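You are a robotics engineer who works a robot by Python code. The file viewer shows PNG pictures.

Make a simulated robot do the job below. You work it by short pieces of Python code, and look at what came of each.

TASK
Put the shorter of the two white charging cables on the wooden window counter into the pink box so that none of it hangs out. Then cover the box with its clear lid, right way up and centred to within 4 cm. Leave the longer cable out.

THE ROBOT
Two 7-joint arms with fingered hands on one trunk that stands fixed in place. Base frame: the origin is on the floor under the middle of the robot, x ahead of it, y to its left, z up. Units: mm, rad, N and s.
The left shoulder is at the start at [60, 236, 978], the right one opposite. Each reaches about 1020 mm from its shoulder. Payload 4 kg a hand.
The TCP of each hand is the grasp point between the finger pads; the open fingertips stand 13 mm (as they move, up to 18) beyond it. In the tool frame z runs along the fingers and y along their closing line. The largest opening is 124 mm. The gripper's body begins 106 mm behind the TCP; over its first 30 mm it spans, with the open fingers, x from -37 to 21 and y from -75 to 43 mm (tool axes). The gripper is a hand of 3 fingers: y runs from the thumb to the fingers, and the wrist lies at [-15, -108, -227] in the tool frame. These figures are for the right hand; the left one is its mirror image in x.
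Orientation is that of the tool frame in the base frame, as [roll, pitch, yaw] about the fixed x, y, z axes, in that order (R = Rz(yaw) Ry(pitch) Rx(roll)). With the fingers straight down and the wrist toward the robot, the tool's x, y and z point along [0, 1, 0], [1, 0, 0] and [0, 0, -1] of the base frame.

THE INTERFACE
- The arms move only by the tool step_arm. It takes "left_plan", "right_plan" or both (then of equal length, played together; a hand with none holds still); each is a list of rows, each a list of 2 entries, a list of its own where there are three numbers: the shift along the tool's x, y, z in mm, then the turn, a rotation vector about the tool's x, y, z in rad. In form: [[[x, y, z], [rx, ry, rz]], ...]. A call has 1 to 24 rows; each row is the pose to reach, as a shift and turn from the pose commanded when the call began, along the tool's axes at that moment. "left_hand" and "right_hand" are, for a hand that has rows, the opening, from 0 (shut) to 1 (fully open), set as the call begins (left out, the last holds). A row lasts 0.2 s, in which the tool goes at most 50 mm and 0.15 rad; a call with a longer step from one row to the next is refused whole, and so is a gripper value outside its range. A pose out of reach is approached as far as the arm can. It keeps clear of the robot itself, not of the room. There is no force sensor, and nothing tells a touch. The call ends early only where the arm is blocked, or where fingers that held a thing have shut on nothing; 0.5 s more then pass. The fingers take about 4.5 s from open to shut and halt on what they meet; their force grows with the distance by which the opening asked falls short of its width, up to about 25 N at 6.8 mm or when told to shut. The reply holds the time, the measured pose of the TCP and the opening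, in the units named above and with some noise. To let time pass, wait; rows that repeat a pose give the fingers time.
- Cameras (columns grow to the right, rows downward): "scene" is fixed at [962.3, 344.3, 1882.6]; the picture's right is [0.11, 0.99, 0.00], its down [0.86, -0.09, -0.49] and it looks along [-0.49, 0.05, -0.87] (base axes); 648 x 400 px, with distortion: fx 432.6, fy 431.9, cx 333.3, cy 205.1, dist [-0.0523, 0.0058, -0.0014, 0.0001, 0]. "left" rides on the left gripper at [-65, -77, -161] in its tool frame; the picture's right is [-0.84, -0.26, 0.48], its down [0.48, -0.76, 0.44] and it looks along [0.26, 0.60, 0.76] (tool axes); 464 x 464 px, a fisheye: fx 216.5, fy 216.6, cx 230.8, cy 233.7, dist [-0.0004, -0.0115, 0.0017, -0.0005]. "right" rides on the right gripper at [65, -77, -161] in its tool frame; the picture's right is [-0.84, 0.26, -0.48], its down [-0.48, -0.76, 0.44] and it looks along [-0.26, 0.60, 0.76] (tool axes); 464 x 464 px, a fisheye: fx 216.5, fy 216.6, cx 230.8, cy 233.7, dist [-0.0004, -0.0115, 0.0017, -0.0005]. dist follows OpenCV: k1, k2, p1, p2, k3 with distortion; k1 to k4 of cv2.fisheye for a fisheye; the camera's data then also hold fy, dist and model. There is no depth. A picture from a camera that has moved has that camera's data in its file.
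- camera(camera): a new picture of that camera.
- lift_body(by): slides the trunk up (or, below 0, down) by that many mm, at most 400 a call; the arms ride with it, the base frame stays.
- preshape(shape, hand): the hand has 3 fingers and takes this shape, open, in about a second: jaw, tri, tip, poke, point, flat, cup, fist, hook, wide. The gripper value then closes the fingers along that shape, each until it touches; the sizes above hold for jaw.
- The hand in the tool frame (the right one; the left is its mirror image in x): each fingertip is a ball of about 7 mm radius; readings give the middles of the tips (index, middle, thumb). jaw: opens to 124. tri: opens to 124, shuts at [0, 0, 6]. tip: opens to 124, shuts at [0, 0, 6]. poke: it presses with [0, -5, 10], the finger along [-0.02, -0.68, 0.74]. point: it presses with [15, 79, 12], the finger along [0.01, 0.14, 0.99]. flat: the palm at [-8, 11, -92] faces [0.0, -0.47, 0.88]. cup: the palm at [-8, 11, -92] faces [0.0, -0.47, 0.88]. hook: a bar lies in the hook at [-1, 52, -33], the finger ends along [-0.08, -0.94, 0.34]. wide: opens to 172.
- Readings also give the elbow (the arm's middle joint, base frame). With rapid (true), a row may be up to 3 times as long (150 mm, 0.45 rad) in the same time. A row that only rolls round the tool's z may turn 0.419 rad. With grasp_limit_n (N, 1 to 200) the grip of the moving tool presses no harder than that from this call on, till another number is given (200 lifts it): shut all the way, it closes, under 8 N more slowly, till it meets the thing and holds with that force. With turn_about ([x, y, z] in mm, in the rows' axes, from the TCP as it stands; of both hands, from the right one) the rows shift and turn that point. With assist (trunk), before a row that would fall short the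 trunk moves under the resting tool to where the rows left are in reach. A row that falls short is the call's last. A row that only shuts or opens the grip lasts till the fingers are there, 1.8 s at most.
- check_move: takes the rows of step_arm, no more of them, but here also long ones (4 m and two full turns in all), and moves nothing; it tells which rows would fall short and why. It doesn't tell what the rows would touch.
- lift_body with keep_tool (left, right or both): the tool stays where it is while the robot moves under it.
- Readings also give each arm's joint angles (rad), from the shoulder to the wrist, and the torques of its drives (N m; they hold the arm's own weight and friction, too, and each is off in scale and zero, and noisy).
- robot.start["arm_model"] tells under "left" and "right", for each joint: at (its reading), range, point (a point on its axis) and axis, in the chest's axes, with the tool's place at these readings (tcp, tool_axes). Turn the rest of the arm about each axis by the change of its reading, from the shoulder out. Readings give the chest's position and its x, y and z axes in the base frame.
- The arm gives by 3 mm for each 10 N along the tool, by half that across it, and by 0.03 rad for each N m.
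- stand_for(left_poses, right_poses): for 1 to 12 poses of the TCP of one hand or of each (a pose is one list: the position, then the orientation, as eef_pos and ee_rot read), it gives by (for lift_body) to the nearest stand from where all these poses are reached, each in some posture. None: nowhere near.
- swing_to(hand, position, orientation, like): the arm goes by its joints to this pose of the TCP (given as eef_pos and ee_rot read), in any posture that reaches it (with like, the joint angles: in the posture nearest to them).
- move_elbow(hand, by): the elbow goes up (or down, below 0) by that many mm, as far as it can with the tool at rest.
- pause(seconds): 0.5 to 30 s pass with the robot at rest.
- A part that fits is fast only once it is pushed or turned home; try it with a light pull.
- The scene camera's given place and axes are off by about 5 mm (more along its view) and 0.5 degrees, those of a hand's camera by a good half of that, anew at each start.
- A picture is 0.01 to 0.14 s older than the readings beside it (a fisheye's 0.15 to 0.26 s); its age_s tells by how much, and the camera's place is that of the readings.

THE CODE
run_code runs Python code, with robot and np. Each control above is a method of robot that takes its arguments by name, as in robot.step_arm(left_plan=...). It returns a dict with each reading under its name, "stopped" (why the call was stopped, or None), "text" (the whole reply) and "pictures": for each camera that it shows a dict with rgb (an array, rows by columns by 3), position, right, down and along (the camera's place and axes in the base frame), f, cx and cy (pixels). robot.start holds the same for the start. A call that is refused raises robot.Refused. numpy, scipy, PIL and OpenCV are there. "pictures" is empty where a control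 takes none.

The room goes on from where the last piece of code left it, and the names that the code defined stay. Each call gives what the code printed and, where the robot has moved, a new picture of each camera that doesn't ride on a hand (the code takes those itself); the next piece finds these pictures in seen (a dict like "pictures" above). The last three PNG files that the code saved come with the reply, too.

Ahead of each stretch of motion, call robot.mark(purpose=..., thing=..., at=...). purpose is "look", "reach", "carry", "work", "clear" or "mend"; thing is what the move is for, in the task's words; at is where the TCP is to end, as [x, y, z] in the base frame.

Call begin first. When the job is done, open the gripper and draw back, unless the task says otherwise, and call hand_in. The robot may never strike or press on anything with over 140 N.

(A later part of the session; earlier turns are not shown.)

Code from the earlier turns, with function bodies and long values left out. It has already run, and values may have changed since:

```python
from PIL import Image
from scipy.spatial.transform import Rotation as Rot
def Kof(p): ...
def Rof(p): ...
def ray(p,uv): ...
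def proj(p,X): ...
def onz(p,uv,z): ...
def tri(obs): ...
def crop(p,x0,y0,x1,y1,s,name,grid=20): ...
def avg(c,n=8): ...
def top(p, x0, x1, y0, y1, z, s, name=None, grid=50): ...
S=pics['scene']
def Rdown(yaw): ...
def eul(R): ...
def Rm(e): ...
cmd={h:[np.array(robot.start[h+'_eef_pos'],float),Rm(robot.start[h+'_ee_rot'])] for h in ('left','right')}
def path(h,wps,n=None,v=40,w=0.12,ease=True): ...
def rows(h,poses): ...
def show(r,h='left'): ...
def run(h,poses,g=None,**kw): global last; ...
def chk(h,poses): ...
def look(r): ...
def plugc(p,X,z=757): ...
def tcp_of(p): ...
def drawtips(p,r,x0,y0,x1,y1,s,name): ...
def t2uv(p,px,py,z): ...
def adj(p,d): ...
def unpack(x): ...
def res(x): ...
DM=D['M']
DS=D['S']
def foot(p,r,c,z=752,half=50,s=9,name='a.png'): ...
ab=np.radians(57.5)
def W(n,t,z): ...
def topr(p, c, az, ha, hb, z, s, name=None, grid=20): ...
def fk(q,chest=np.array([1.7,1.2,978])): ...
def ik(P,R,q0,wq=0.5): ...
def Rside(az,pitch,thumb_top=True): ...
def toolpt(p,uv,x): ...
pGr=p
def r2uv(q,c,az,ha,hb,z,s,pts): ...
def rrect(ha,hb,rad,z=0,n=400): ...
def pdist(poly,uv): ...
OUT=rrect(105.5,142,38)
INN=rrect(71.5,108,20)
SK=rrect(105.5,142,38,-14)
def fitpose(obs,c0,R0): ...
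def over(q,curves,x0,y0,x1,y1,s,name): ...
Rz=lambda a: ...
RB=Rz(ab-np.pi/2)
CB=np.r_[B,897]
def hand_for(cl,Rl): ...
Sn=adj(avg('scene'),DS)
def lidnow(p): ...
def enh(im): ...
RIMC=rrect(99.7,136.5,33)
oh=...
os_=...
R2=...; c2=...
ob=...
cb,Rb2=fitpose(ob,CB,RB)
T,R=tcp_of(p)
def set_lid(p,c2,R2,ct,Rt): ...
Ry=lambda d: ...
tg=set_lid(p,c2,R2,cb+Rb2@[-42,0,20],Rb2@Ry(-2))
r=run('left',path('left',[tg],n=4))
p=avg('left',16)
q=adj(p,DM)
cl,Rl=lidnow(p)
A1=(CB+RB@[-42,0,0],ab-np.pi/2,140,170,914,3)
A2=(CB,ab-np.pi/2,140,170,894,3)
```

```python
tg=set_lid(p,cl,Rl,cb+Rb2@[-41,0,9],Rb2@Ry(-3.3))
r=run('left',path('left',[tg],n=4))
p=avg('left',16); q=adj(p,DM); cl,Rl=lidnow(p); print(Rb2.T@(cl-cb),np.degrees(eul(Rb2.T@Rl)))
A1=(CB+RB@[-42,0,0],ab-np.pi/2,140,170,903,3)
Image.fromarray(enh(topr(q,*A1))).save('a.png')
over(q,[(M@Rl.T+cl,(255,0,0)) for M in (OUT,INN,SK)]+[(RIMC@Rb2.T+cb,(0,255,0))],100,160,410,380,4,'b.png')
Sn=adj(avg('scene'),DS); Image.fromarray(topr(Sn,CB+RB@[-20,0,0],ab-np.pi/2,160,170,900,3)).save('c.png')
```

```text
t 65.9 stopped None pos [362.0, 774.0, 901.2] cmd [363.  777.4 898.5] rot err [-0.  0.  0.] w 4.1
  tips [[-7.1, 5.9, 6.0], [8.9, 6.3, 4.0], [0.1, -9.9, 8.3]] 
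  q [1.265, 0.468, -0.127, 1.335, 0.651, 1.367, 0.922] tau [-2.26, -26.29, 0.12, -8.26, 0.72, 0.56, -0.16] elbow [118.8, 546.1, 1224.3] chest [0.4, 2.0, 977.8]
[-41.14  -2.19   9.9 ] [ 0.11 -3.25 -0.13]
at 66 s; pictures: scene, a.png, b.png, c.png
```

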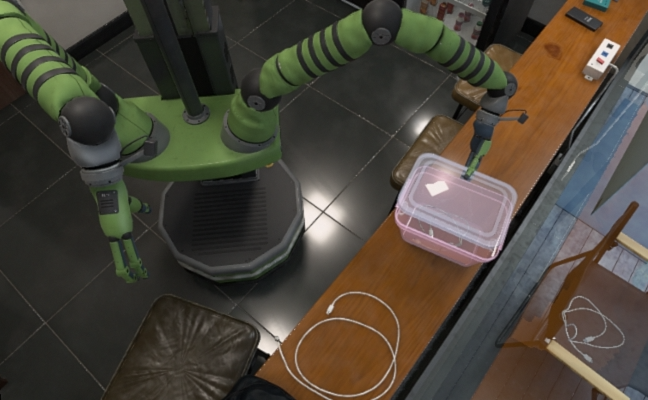

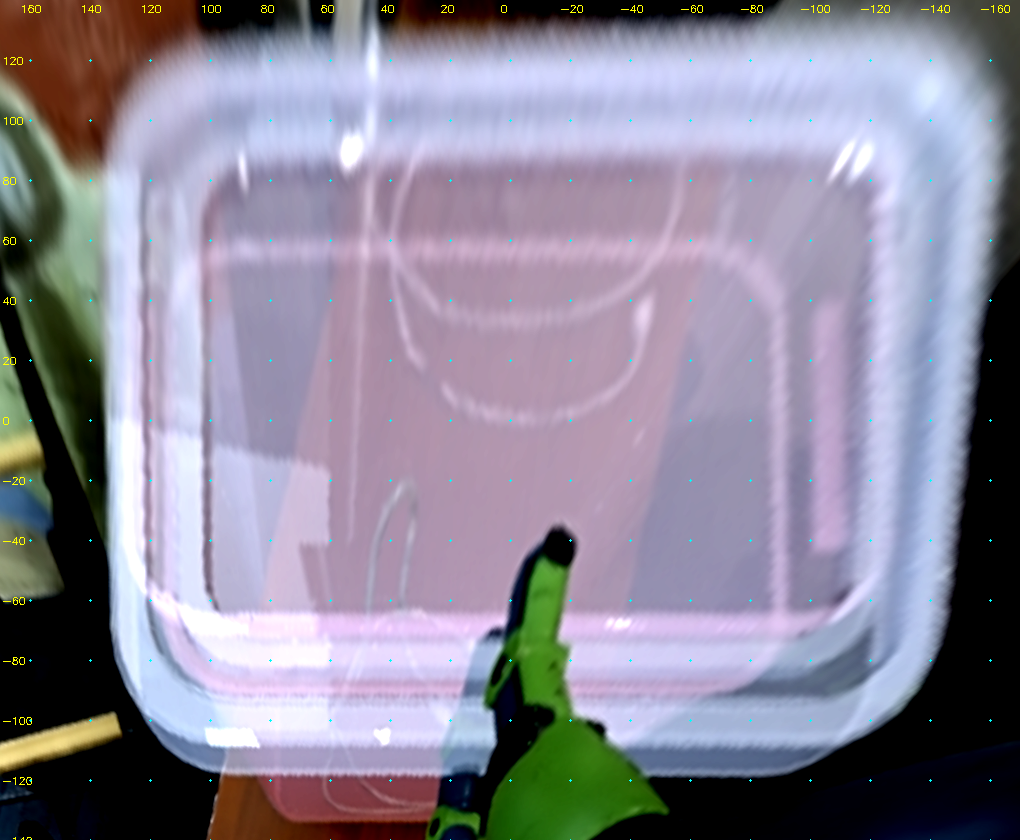

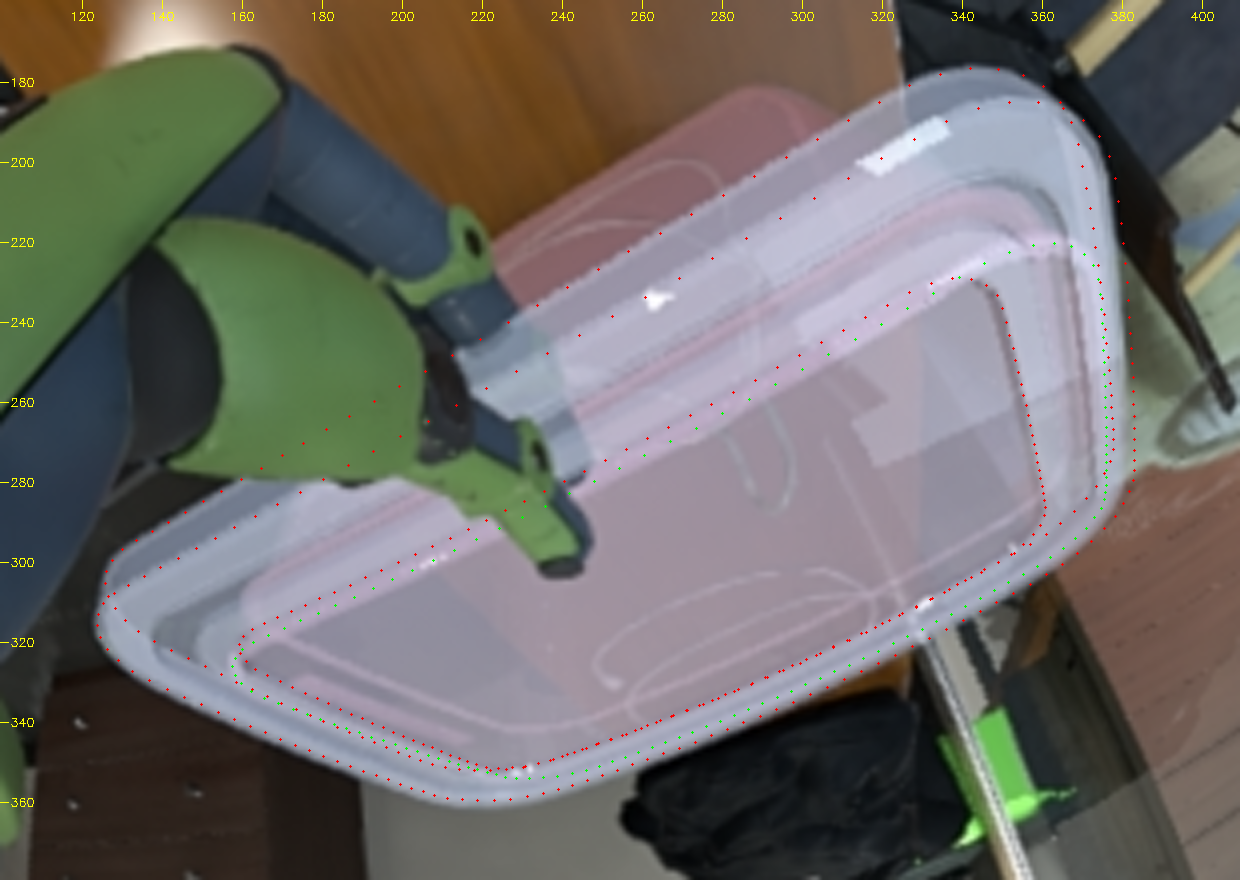

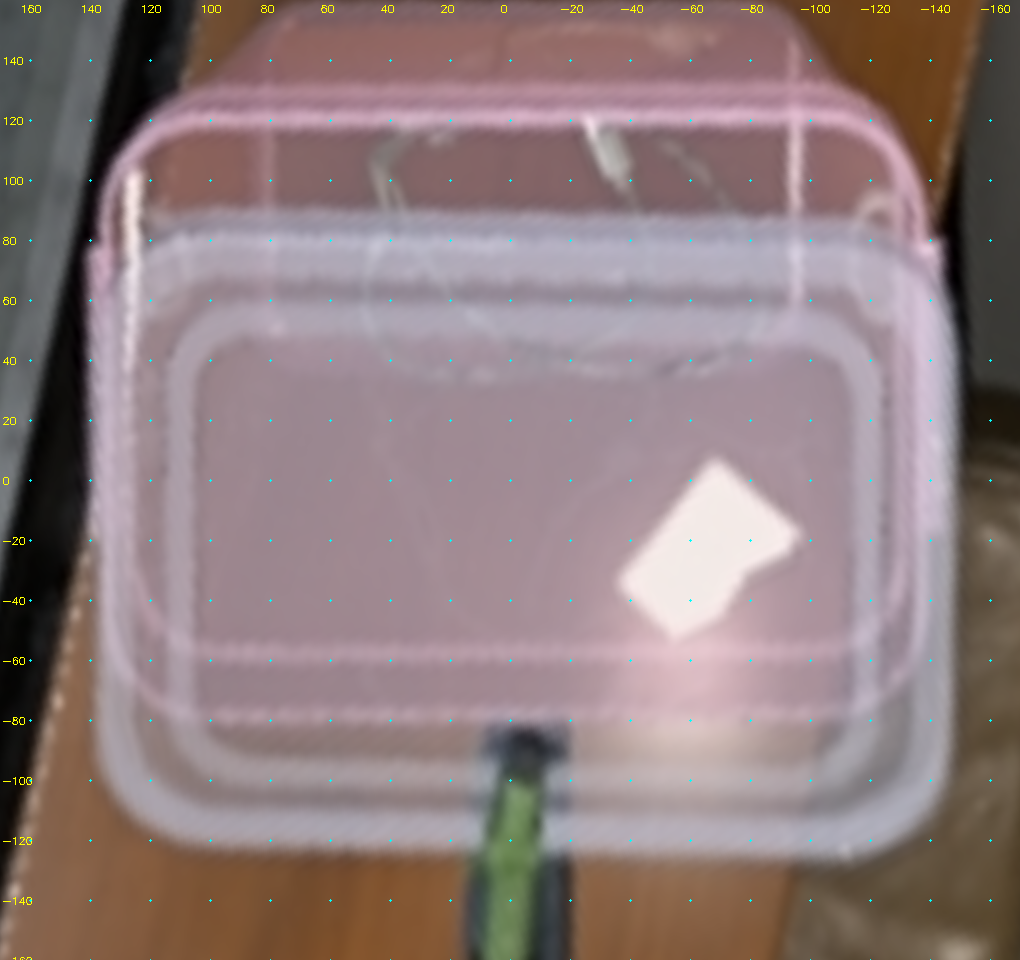

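```python
P0,R0=cmd['left']
r=run('left',[(P0+RB@[0,2,0],R0),(P0+RB@[0,3.8,-1],R0)])
p=avg('left',16); q=adj(p,DM); cl,Rl=lidnow(p); print(Rb2.T@(cl-cb),np.degrees(eul(Rb2.T@Rl)))
Image.fromarray(enh(topr(q,*A1))).save('a.png')
over(q,[(M@Rl.T+cl,(255,0,0)) for M in (OUT,INN,SK)]+[(RIMC@Rb2.T+cb,(0,255,0))],100,160,410,380,4,'b.png')
Sn=adj(avg('scene'),DS); Image.fromarray(topr(Sn,CB+RB@[-20,0,0],ab-np.pi/2,160,170,900,3)).save('c.png')
```

```text
t 66.7 stopped None pos [363.7, 777.9, 900.3] cmd [365.  780.6 897.5] rot err [-0.  0. -0.] w 4.1
  tips [[-7.1, 5.9, 6.0], [8.9, 6.3, 4.0], [0.1, -9.9, 8.3]] 
  q [1.264, 0.478, -0.129, 1.316, 0.651, 1.374, 0.927] tau [-2.08, -25.58, 0.21, -8.71, 0.72, 0.72, -0.08] elbow [120.6, 547.1, 1222.5] chest [0.4, 2.0, 977.8]
[-41.64   2.59   8.49] [ 0.16 -3.16 -0.11]
at 67 s; pictures: scene, a.png, b.png, c.png
```

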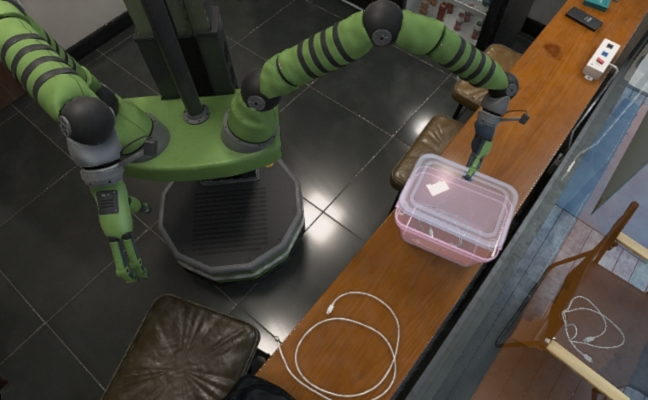

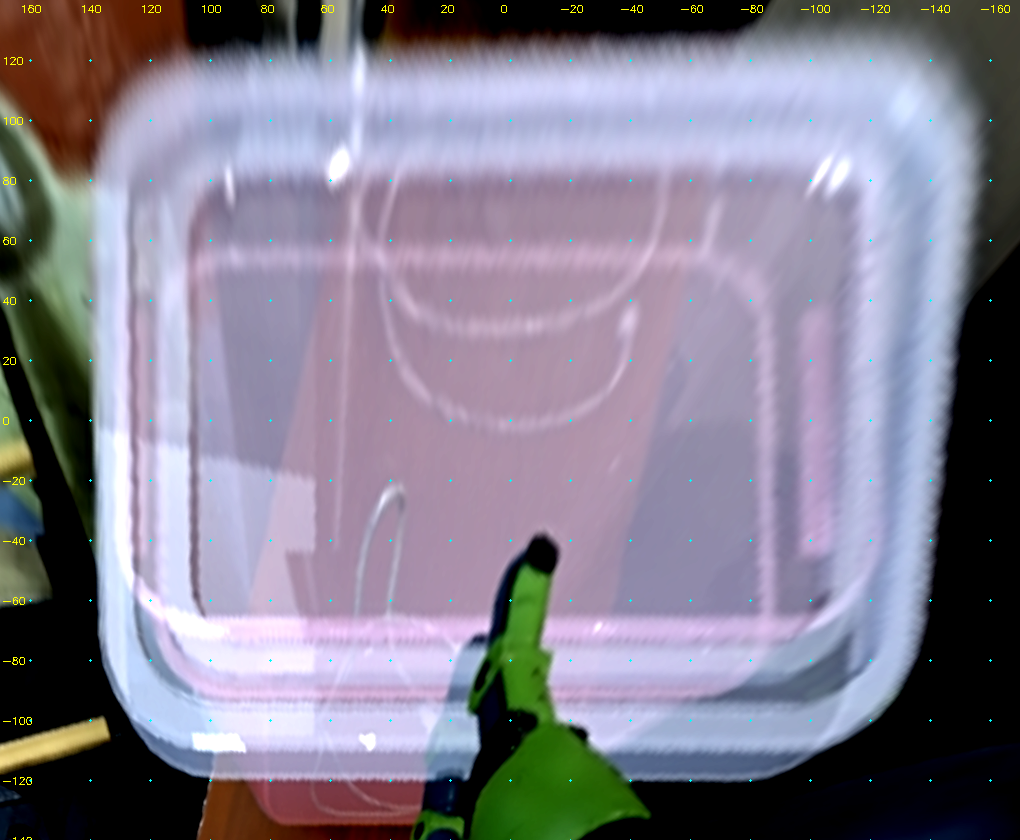

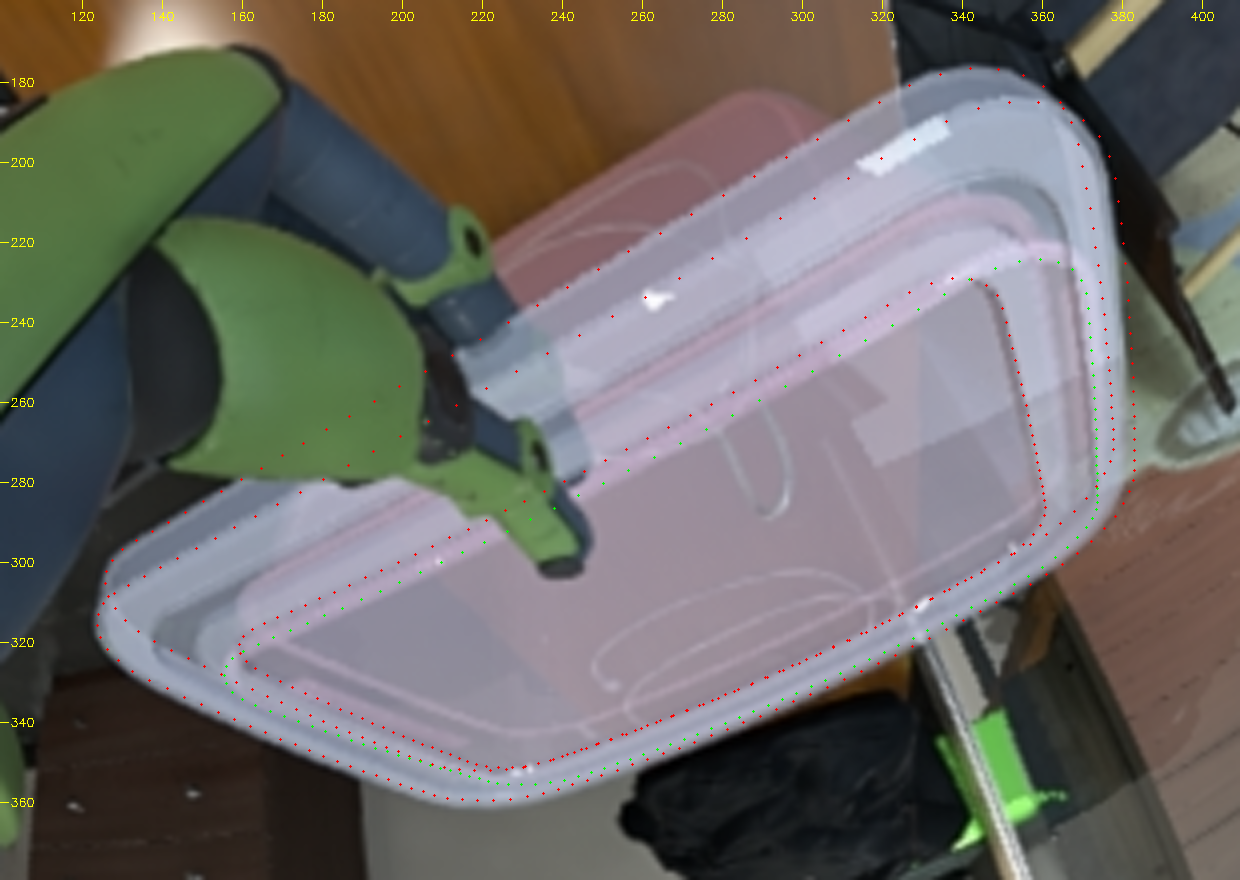

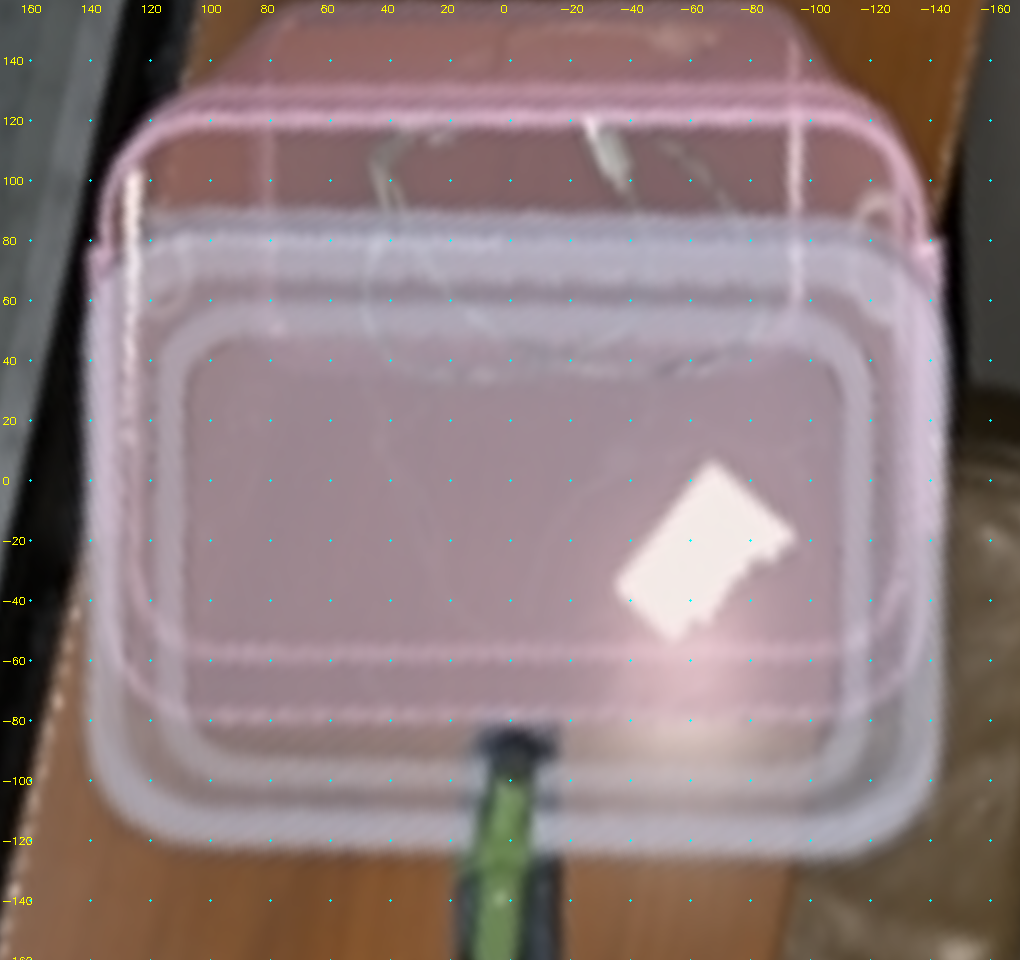

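```python
P0,R0=cmd['left']
r=run('left',[(P0+RB@[0,0.5,-2],R0)])
robot.mark(purpose='clear',thing='the clear lid',at=(P0+RB@[-45,0,0]).tolist())
r=run('left',[(cmd['left'][0].copy(),R0)],g=0.38)
p=avg('left',16); q=adj(p,DM); cl,Rl=lidnow(p); print(Rb2.T@(cl-cb),np.degrees(eul(Rb2.T@Rl)))
Image.fromarray(enh(topr(q,*A1))).save('a.png')
over(q,[(M@Rl.T+cl,(255,0,0)) for M in (OUT,INN,SK)]+[(RIMC@Rb2.T+cb,(0,255,0))],100,160,410,380,4,'b.png')
Sn=adj(avg('scene'),DS); Image.fromarray(topr(Sn,CB+RB@[-20,0,0],ab-np.pi/2,160,170,900,3)).save('c.png')
T,R=tcp_of(p)
for t in r['left_fingertips']: print(Rb2.T@(T+R@t-cb))
```

```text
t 67.1 stopped None pos [365.1, 779.3, 898.5] cmd [365.3 781.  895.5] rot err [-0. -0.  0.] w 3.9
  tips [[-7.1, 5.9, 6.0], [8.9, 6.3, 4.0], [0.4, -9.9, 8.7]] 
  q [1.264, 0.483, -0.127, 1.311, 0.651, 1.372, 0.927] tau [-2.07, -25.34, 0.16, -8.52, 0.67, 0.5, -0.11] elbow [123.4, 546.2, 1218.0] chest [0.4, 2.0, 977.8]
t 68.5 stopped None pos [365.3, 778.7, 897.7] cmd [365.3 781.  895.5] rot err [-0. -0. -0.] w 48.1
  tips [[-8.4, 29.9, 4.8], [8.3, 29.8, 4.7], [-0.9, -32.8, 6.5]] 
  q [1.264, 0.485, -0.127, 1.309, 0.653, 1.374, 0.927] tau [-1.69, -26.09, -0.05, -8.21, 0.51, 0.52, -0.12] elbow [121.7, 548.0, 1220.3] chest [0.4, 1.9, 977.8]
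[-40.71   4.15   6.88] [ 0.12 -3.41 -0.09]
[-115.43   12.52  -28.06]
[-115.94   -4.17  -27.9 ]
[-101.09    4.79   32.96]
at 69 s; pictures: scene, a.png, b.png, c.png
```

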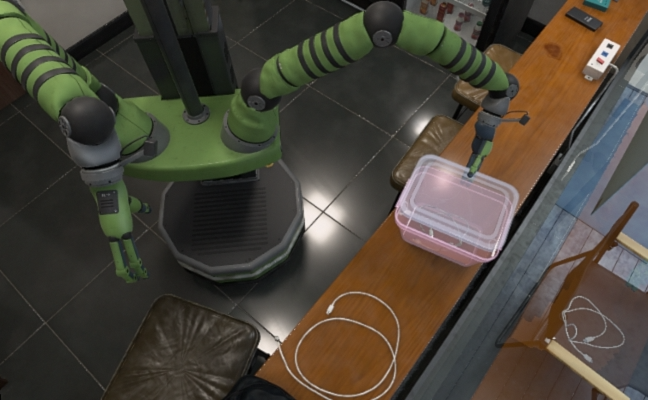

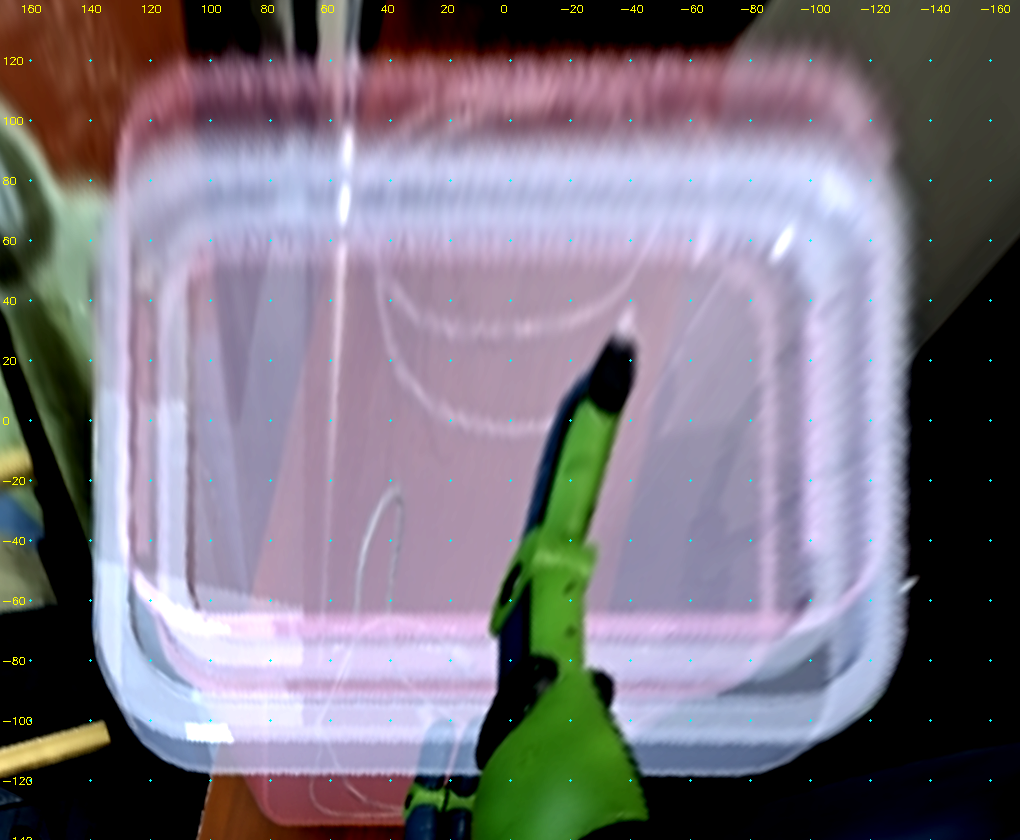

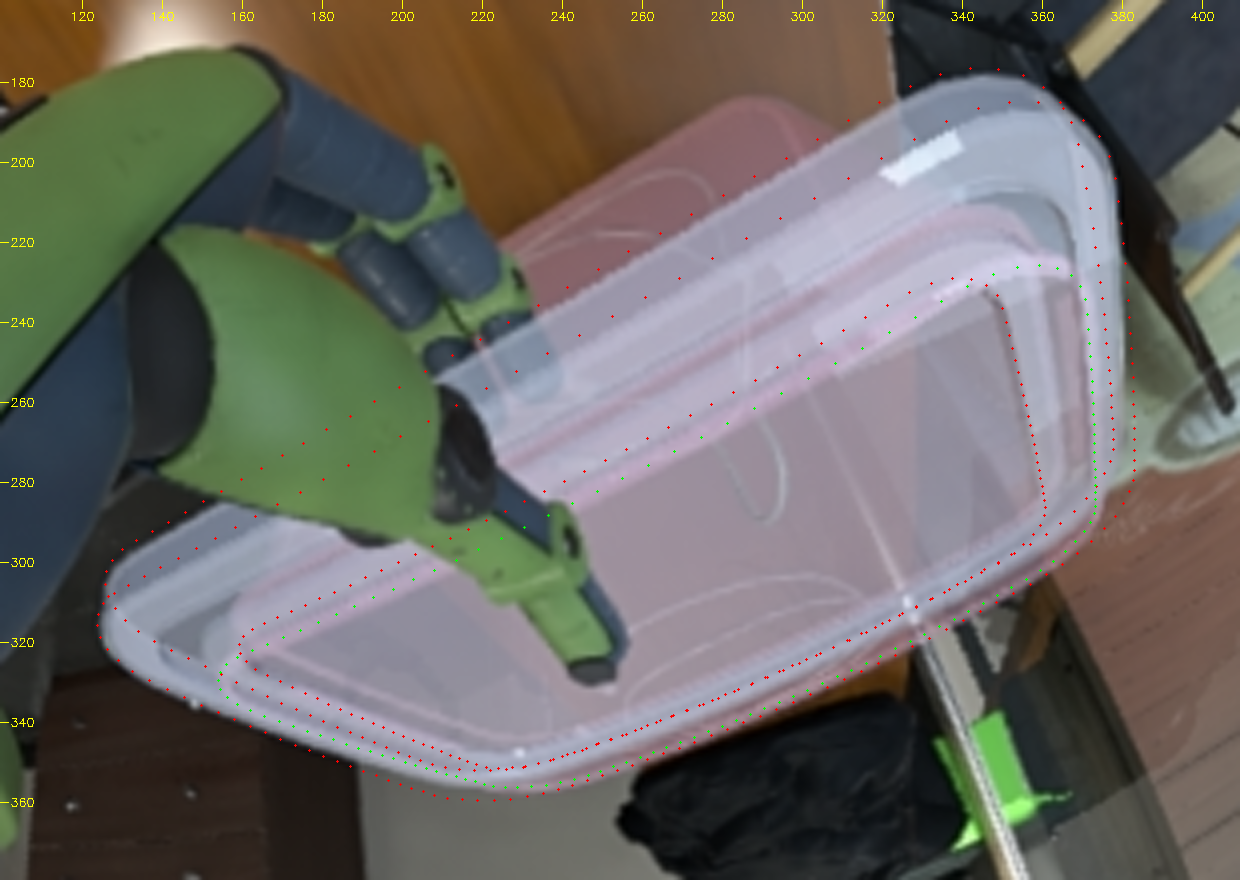

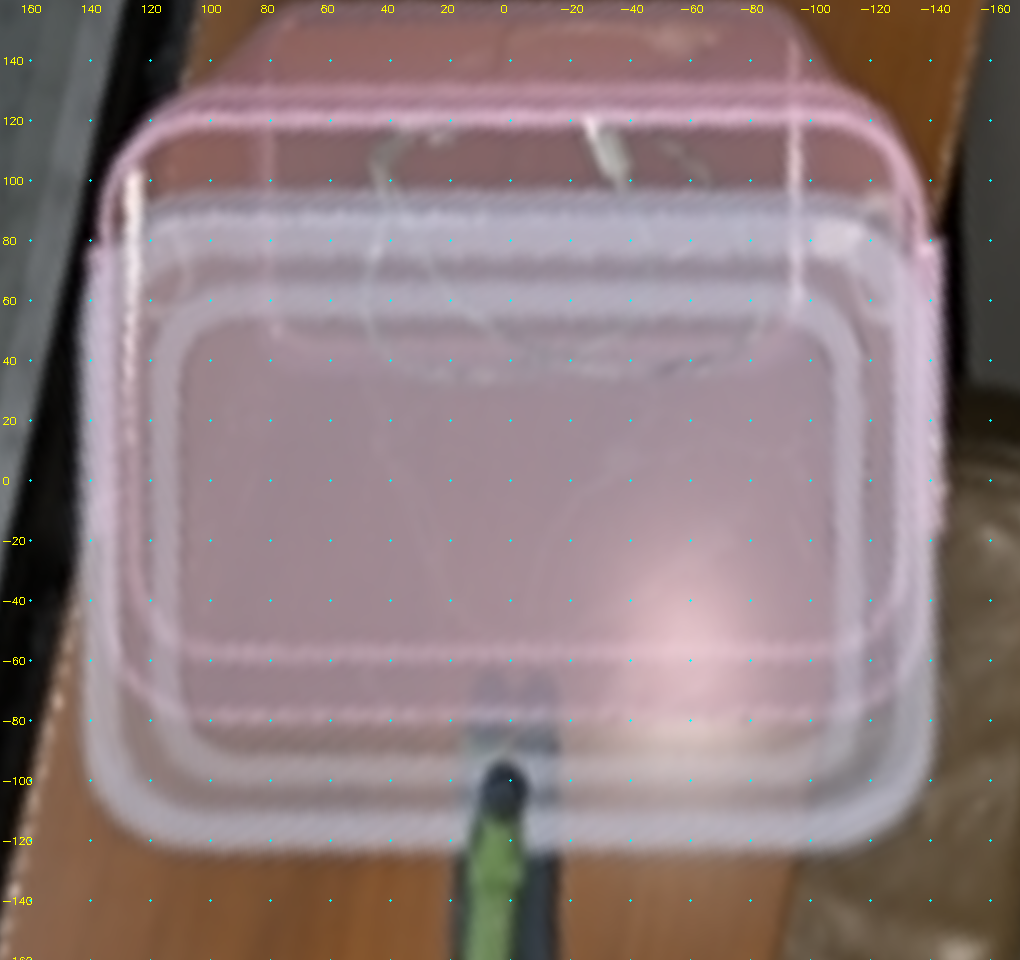

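```python
oh=[(q,INN,r2uv(q,*A1,[(187,340),(187,450),(187,570),(270,638),(420,638),(640,638),(300,247),(500,247),(700,247),(815,480),(814,570)]),1),
    (q,OUT,r2uv(q,*A1,[(94,330),(93,470),(94,620),(200,742),(700,742),(320,742),(908,540),(912,330),(250,137),(620,137),(760,137)]),1),
    (q,SK,r2uv(q,*A1,[(220,773),(380,773),(700,776)]),0.7)]
c2,R2=fitpose(oh,cl,Rl)
ob=[(q,RIMC,r2uv(q,*A1,[(123,200),(124,420),(124,540),(240,625),(400,625),(700,625),(880,500),(882,300),(300,70),(550,70),(760,70)]),1)]
cb3,Rb3=fitpose(ob,cb,Rb2); print('rim',RB.T@(cb3-CB),np.degrees(eul(RB.T@Rb3)))
print('lid in rim',Rb3.T@(c2-cb3),np.degrees(eul(Rb3.T@R2)))
for t in r['left_fingertips']: print(Rb3.T@(T+R@t-cb3))
crop(Sn,385,140,530,275,8,'a.png',10)
crop(pGr,320,180,400,330,7,'b.png',10)
```

```text
rms 0.6713581047985081
rms 0.05728766052580838
rim [ 1.01 -2.88 -2.4 ] [-0.02 -0.1  -0.03]
lid in rim [-40.08   3.89   3.81] [-0.37  0.5  -0.28]
[-115.82   12.16  -27.45]
[-116.37   -4.53  -27.34]
[-100.96    4.21   33.42]
at 69 s; pictures: a.png, b.png
```

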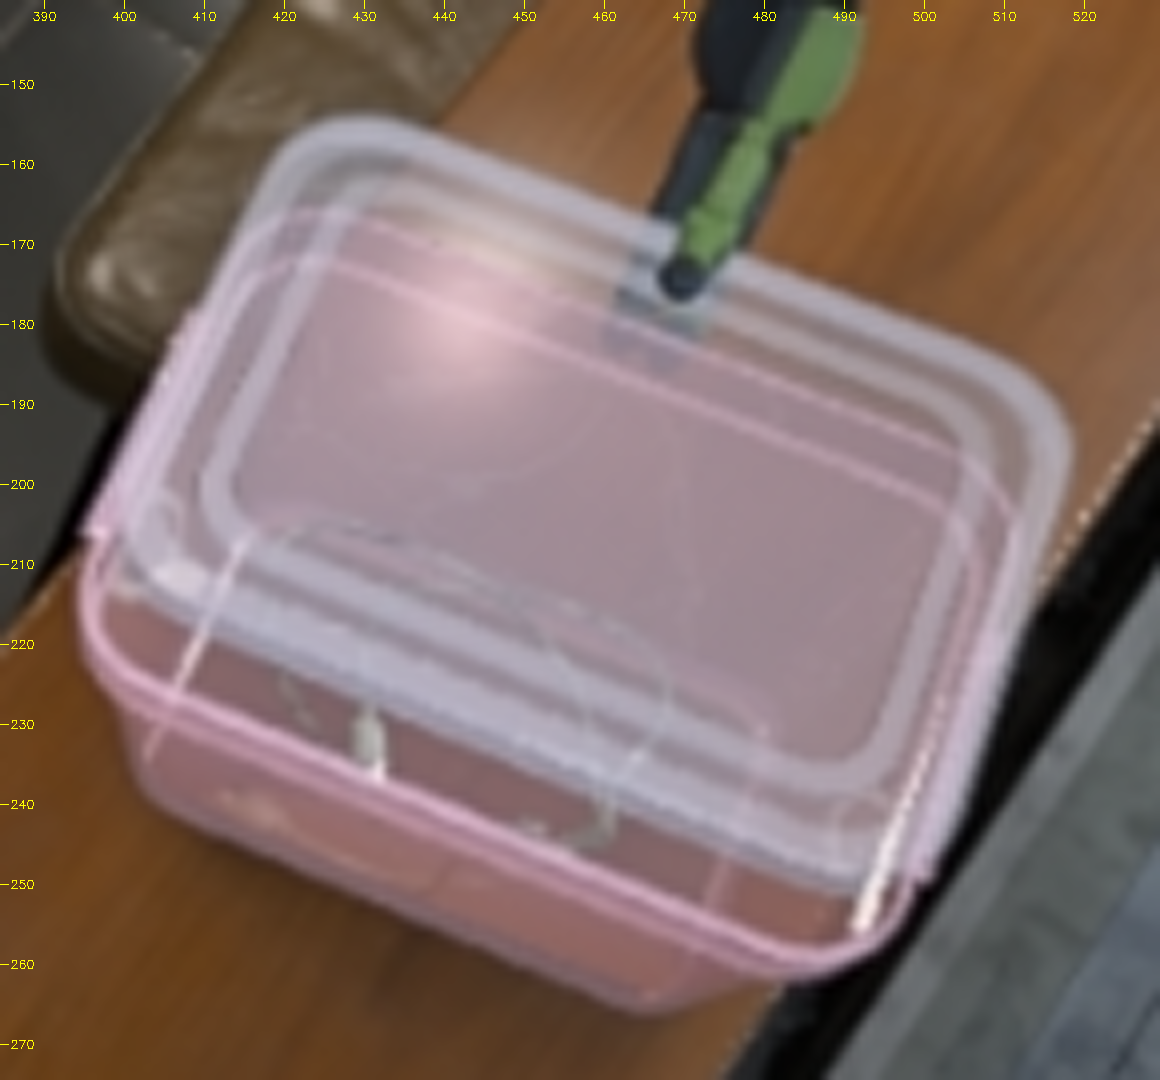

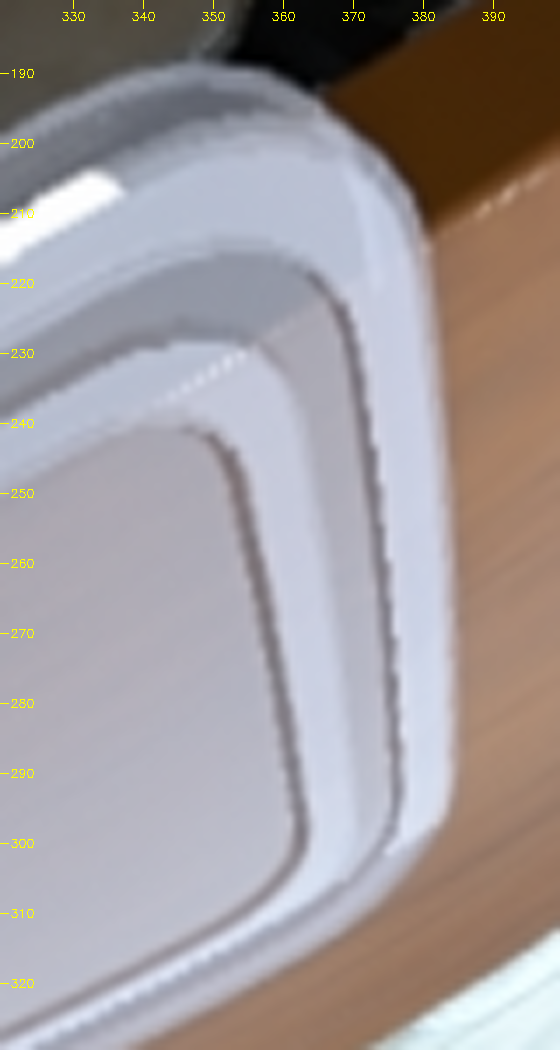

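```python
P0,R0=cmd['left']; P0=P0.copy(); Ppush=P0
r=run('left',[(P0+RB@[a,0,z],R0) for a,z in [(-8,0),(-24,0),(-39,2),(-44,12),(-43,24)]])
robot.mark(purpose='work',thing='the clear lid',at=(P0+RB@[-5,0,24.5]).tolist())
r=run('left',[(P0+RB@[a,0,24.5],R0) for a in (-39,-34,-29,-24,-19,-14,-10,-7,-6)])
def state():
    global p,q,Sn
    p=avg('left',12); q=adj(p,DM); Sn=adj(avg('scene'),DS)
    Image.fromarray(enh(topr(q,CB,ab-np.pi/2,140,170,897,3))).save('a.png')
    crop(q,100,160,410,380,4,'b.png',20)
    Image.fromarray(topr(Sn,CB+RB@[-20,0,0],ab-np.pi/2,160,170,900,3)).save('c.png')
state()
```

```text
t 70.1 stopped None pos [329.3, 802.4, 922.2] cmd [329.  804.1 919.5] rot err [-0.  0.  0.] w 48.0
  tips [[-8.4, 29.9, 4.8], [8.7, 31.3, 4.8], [0.3, -31.9, 7.7]] 
  q [1.319, 0.501, -0.147, 1.204, 0.651, 1.484, 0.922] tau [-1.79, -25.86, -0.2, -8.71, 0.54, 0.6, -0.09] elbow [110.6, 556.9, 1211.9] chest [0.3, 2.0, 977.8]
t 72.3 stopped None pos [359.7, 784.3, 922.4] cmd [360.2 784.2 920. ] rot err [-0.  0. -0.] w 48.7
  tips [[-9.9, 30.0, 4.4], [8.7, 31.3, 4.8], [0.3, -31.9, 7.7]] 
  q [1.264, 0.464, -0.138, 1.278, 0.648, 1.421, 0.951] tau [-2.05, -25.28, 0.1, -8.72, 0.59, 0.61, -0.1] elbow [119.9, 543.0, 1225.1] chest [0.4, 2.0, 977.8]
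at 72 s; pictures: scene, a.png, b.png, c.png
```

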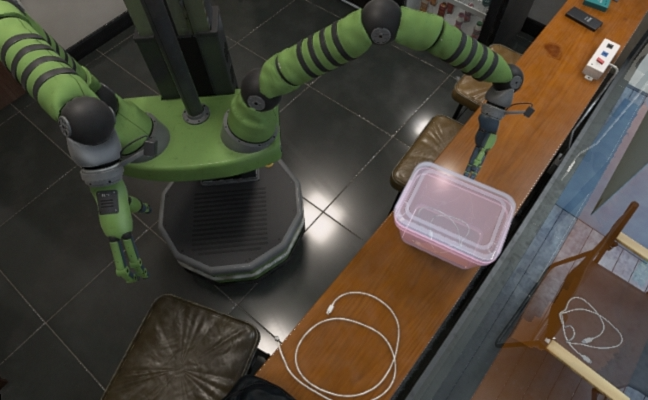

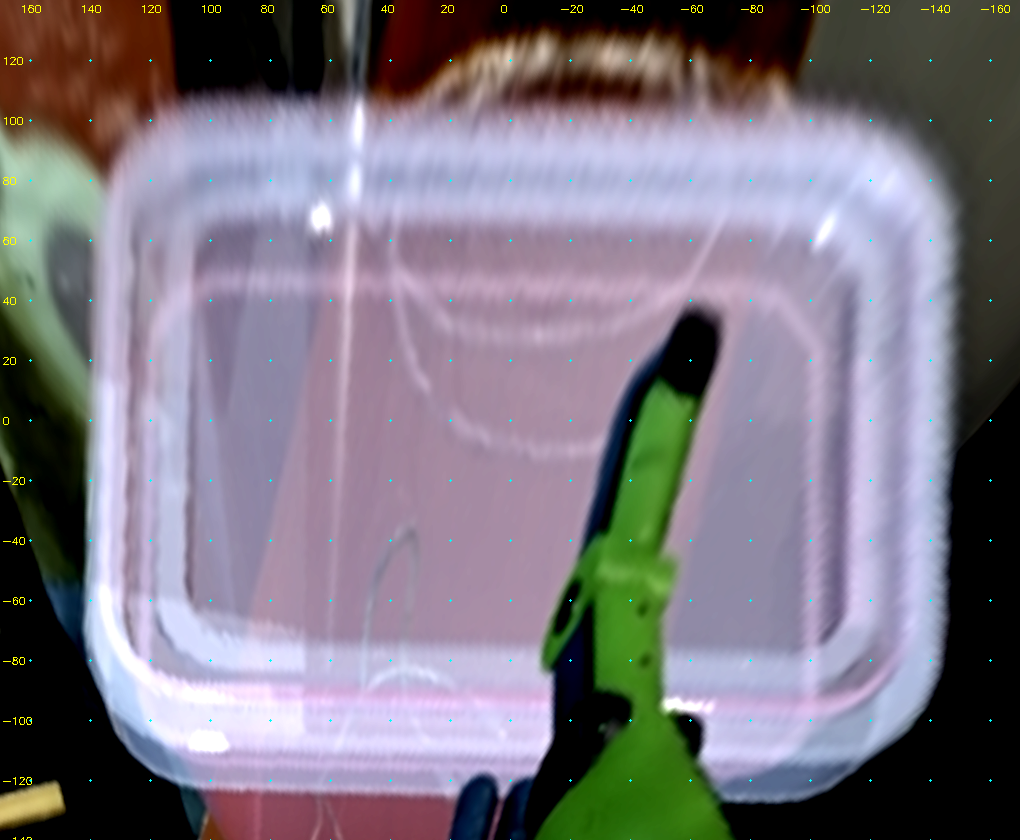

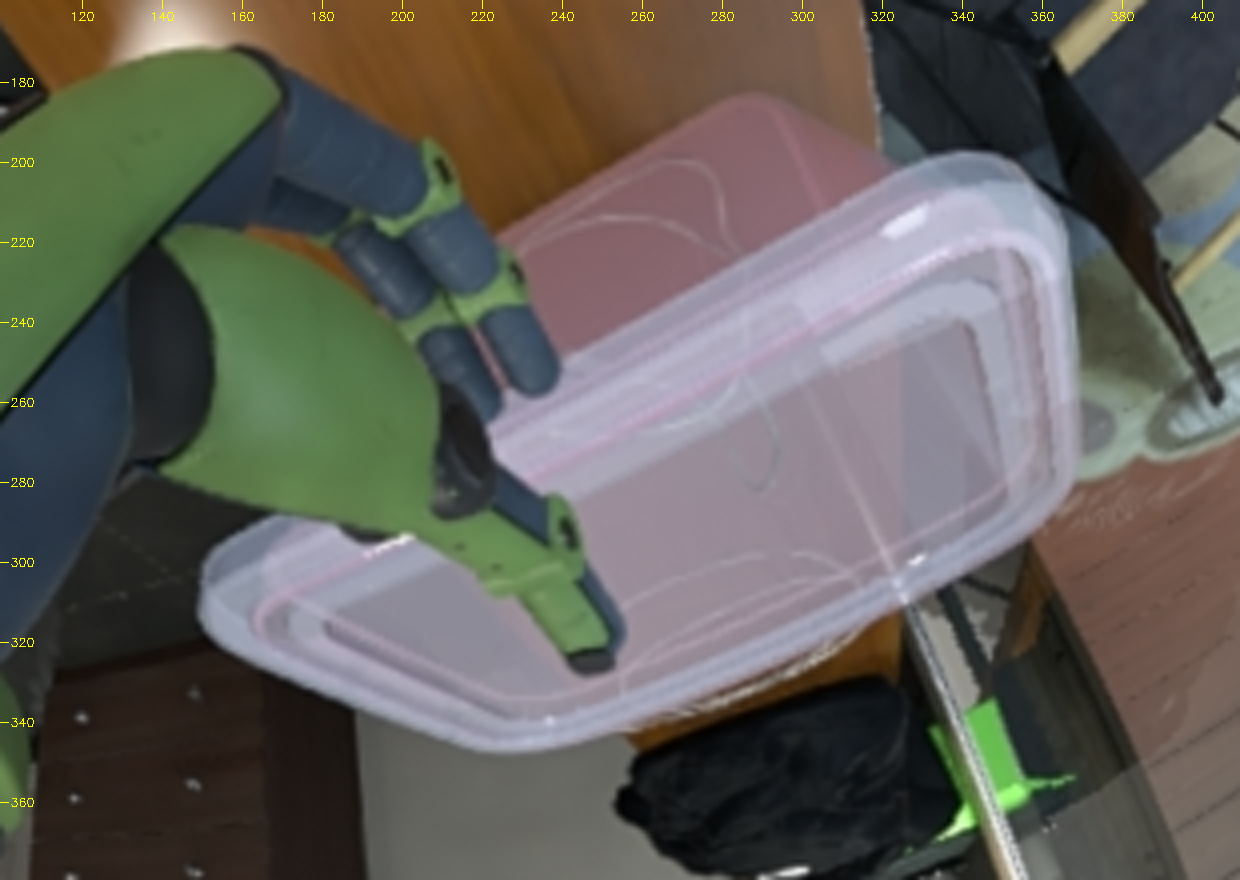

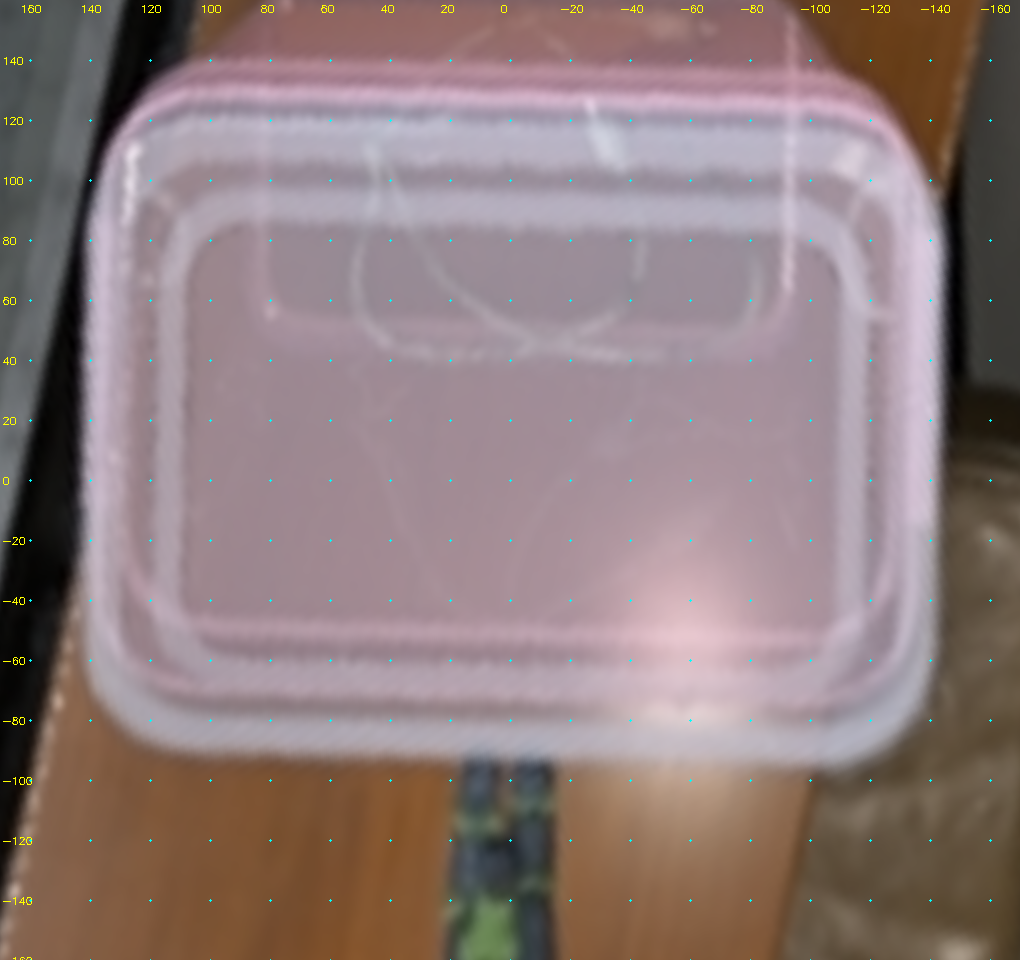

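```python
P1=cmd['left'][0].copy()
pp=path('left',[(P1+RB@[-35,0,8],R0),(P1+RB@[-100,-50,100],R0)],v=22)
chk('left',pp)
robot.mark(purpose='clear',thing='the clear lid',at=pp[-1][0].tolist())
r=run('left',pp,g=1)
p=avg('left',12); q=adj(p,DM); Sn=adj(avg('scene'),DS)
Image.fromarray(p['rgb']).resize((928,928),Image.LANCZOS).rotate(180).save('a.png')
Image.fromarray(topr(Sn,CB,ab-np.pi/2,160,170,900,3)).save('b.png')
Image.fromarray(np.vstack([S['rgb'],Sn['rgb']])).resize((972,1200),Image.LANCZOS).save('c.png')
```

```text
every row is in reach
left fingertips at the last pose, as now bent (base frame): [[251.0, 803.0, 992.0], [242.0, 787.0, 991.0], [260.0, 786.0, 1052.0]]
t 75.0 stopped None pos [247.8, 795.7, 1022.5] cmd [ 249.   795.8 1020. ] rot err [-0.  0.  0.] w 118.6
  tips [[-8.3, 68.3, 5.2], [8.7, 69.6, 5.1], [0.2, -68.8, 1.5]] 
  q [1.415, 0.372, -0.195, 1.161, 0.644, 1.705, 0.901] tau [-0.04, -24.91, -1.01, -8.49, 0.54, 0.6, -0.18] elbow [79.7, 526.0, 1250.1] chest [0.2, 1.9, 977.8]
at 75 s; pictures: scene, a.png, b.png, c.png
```

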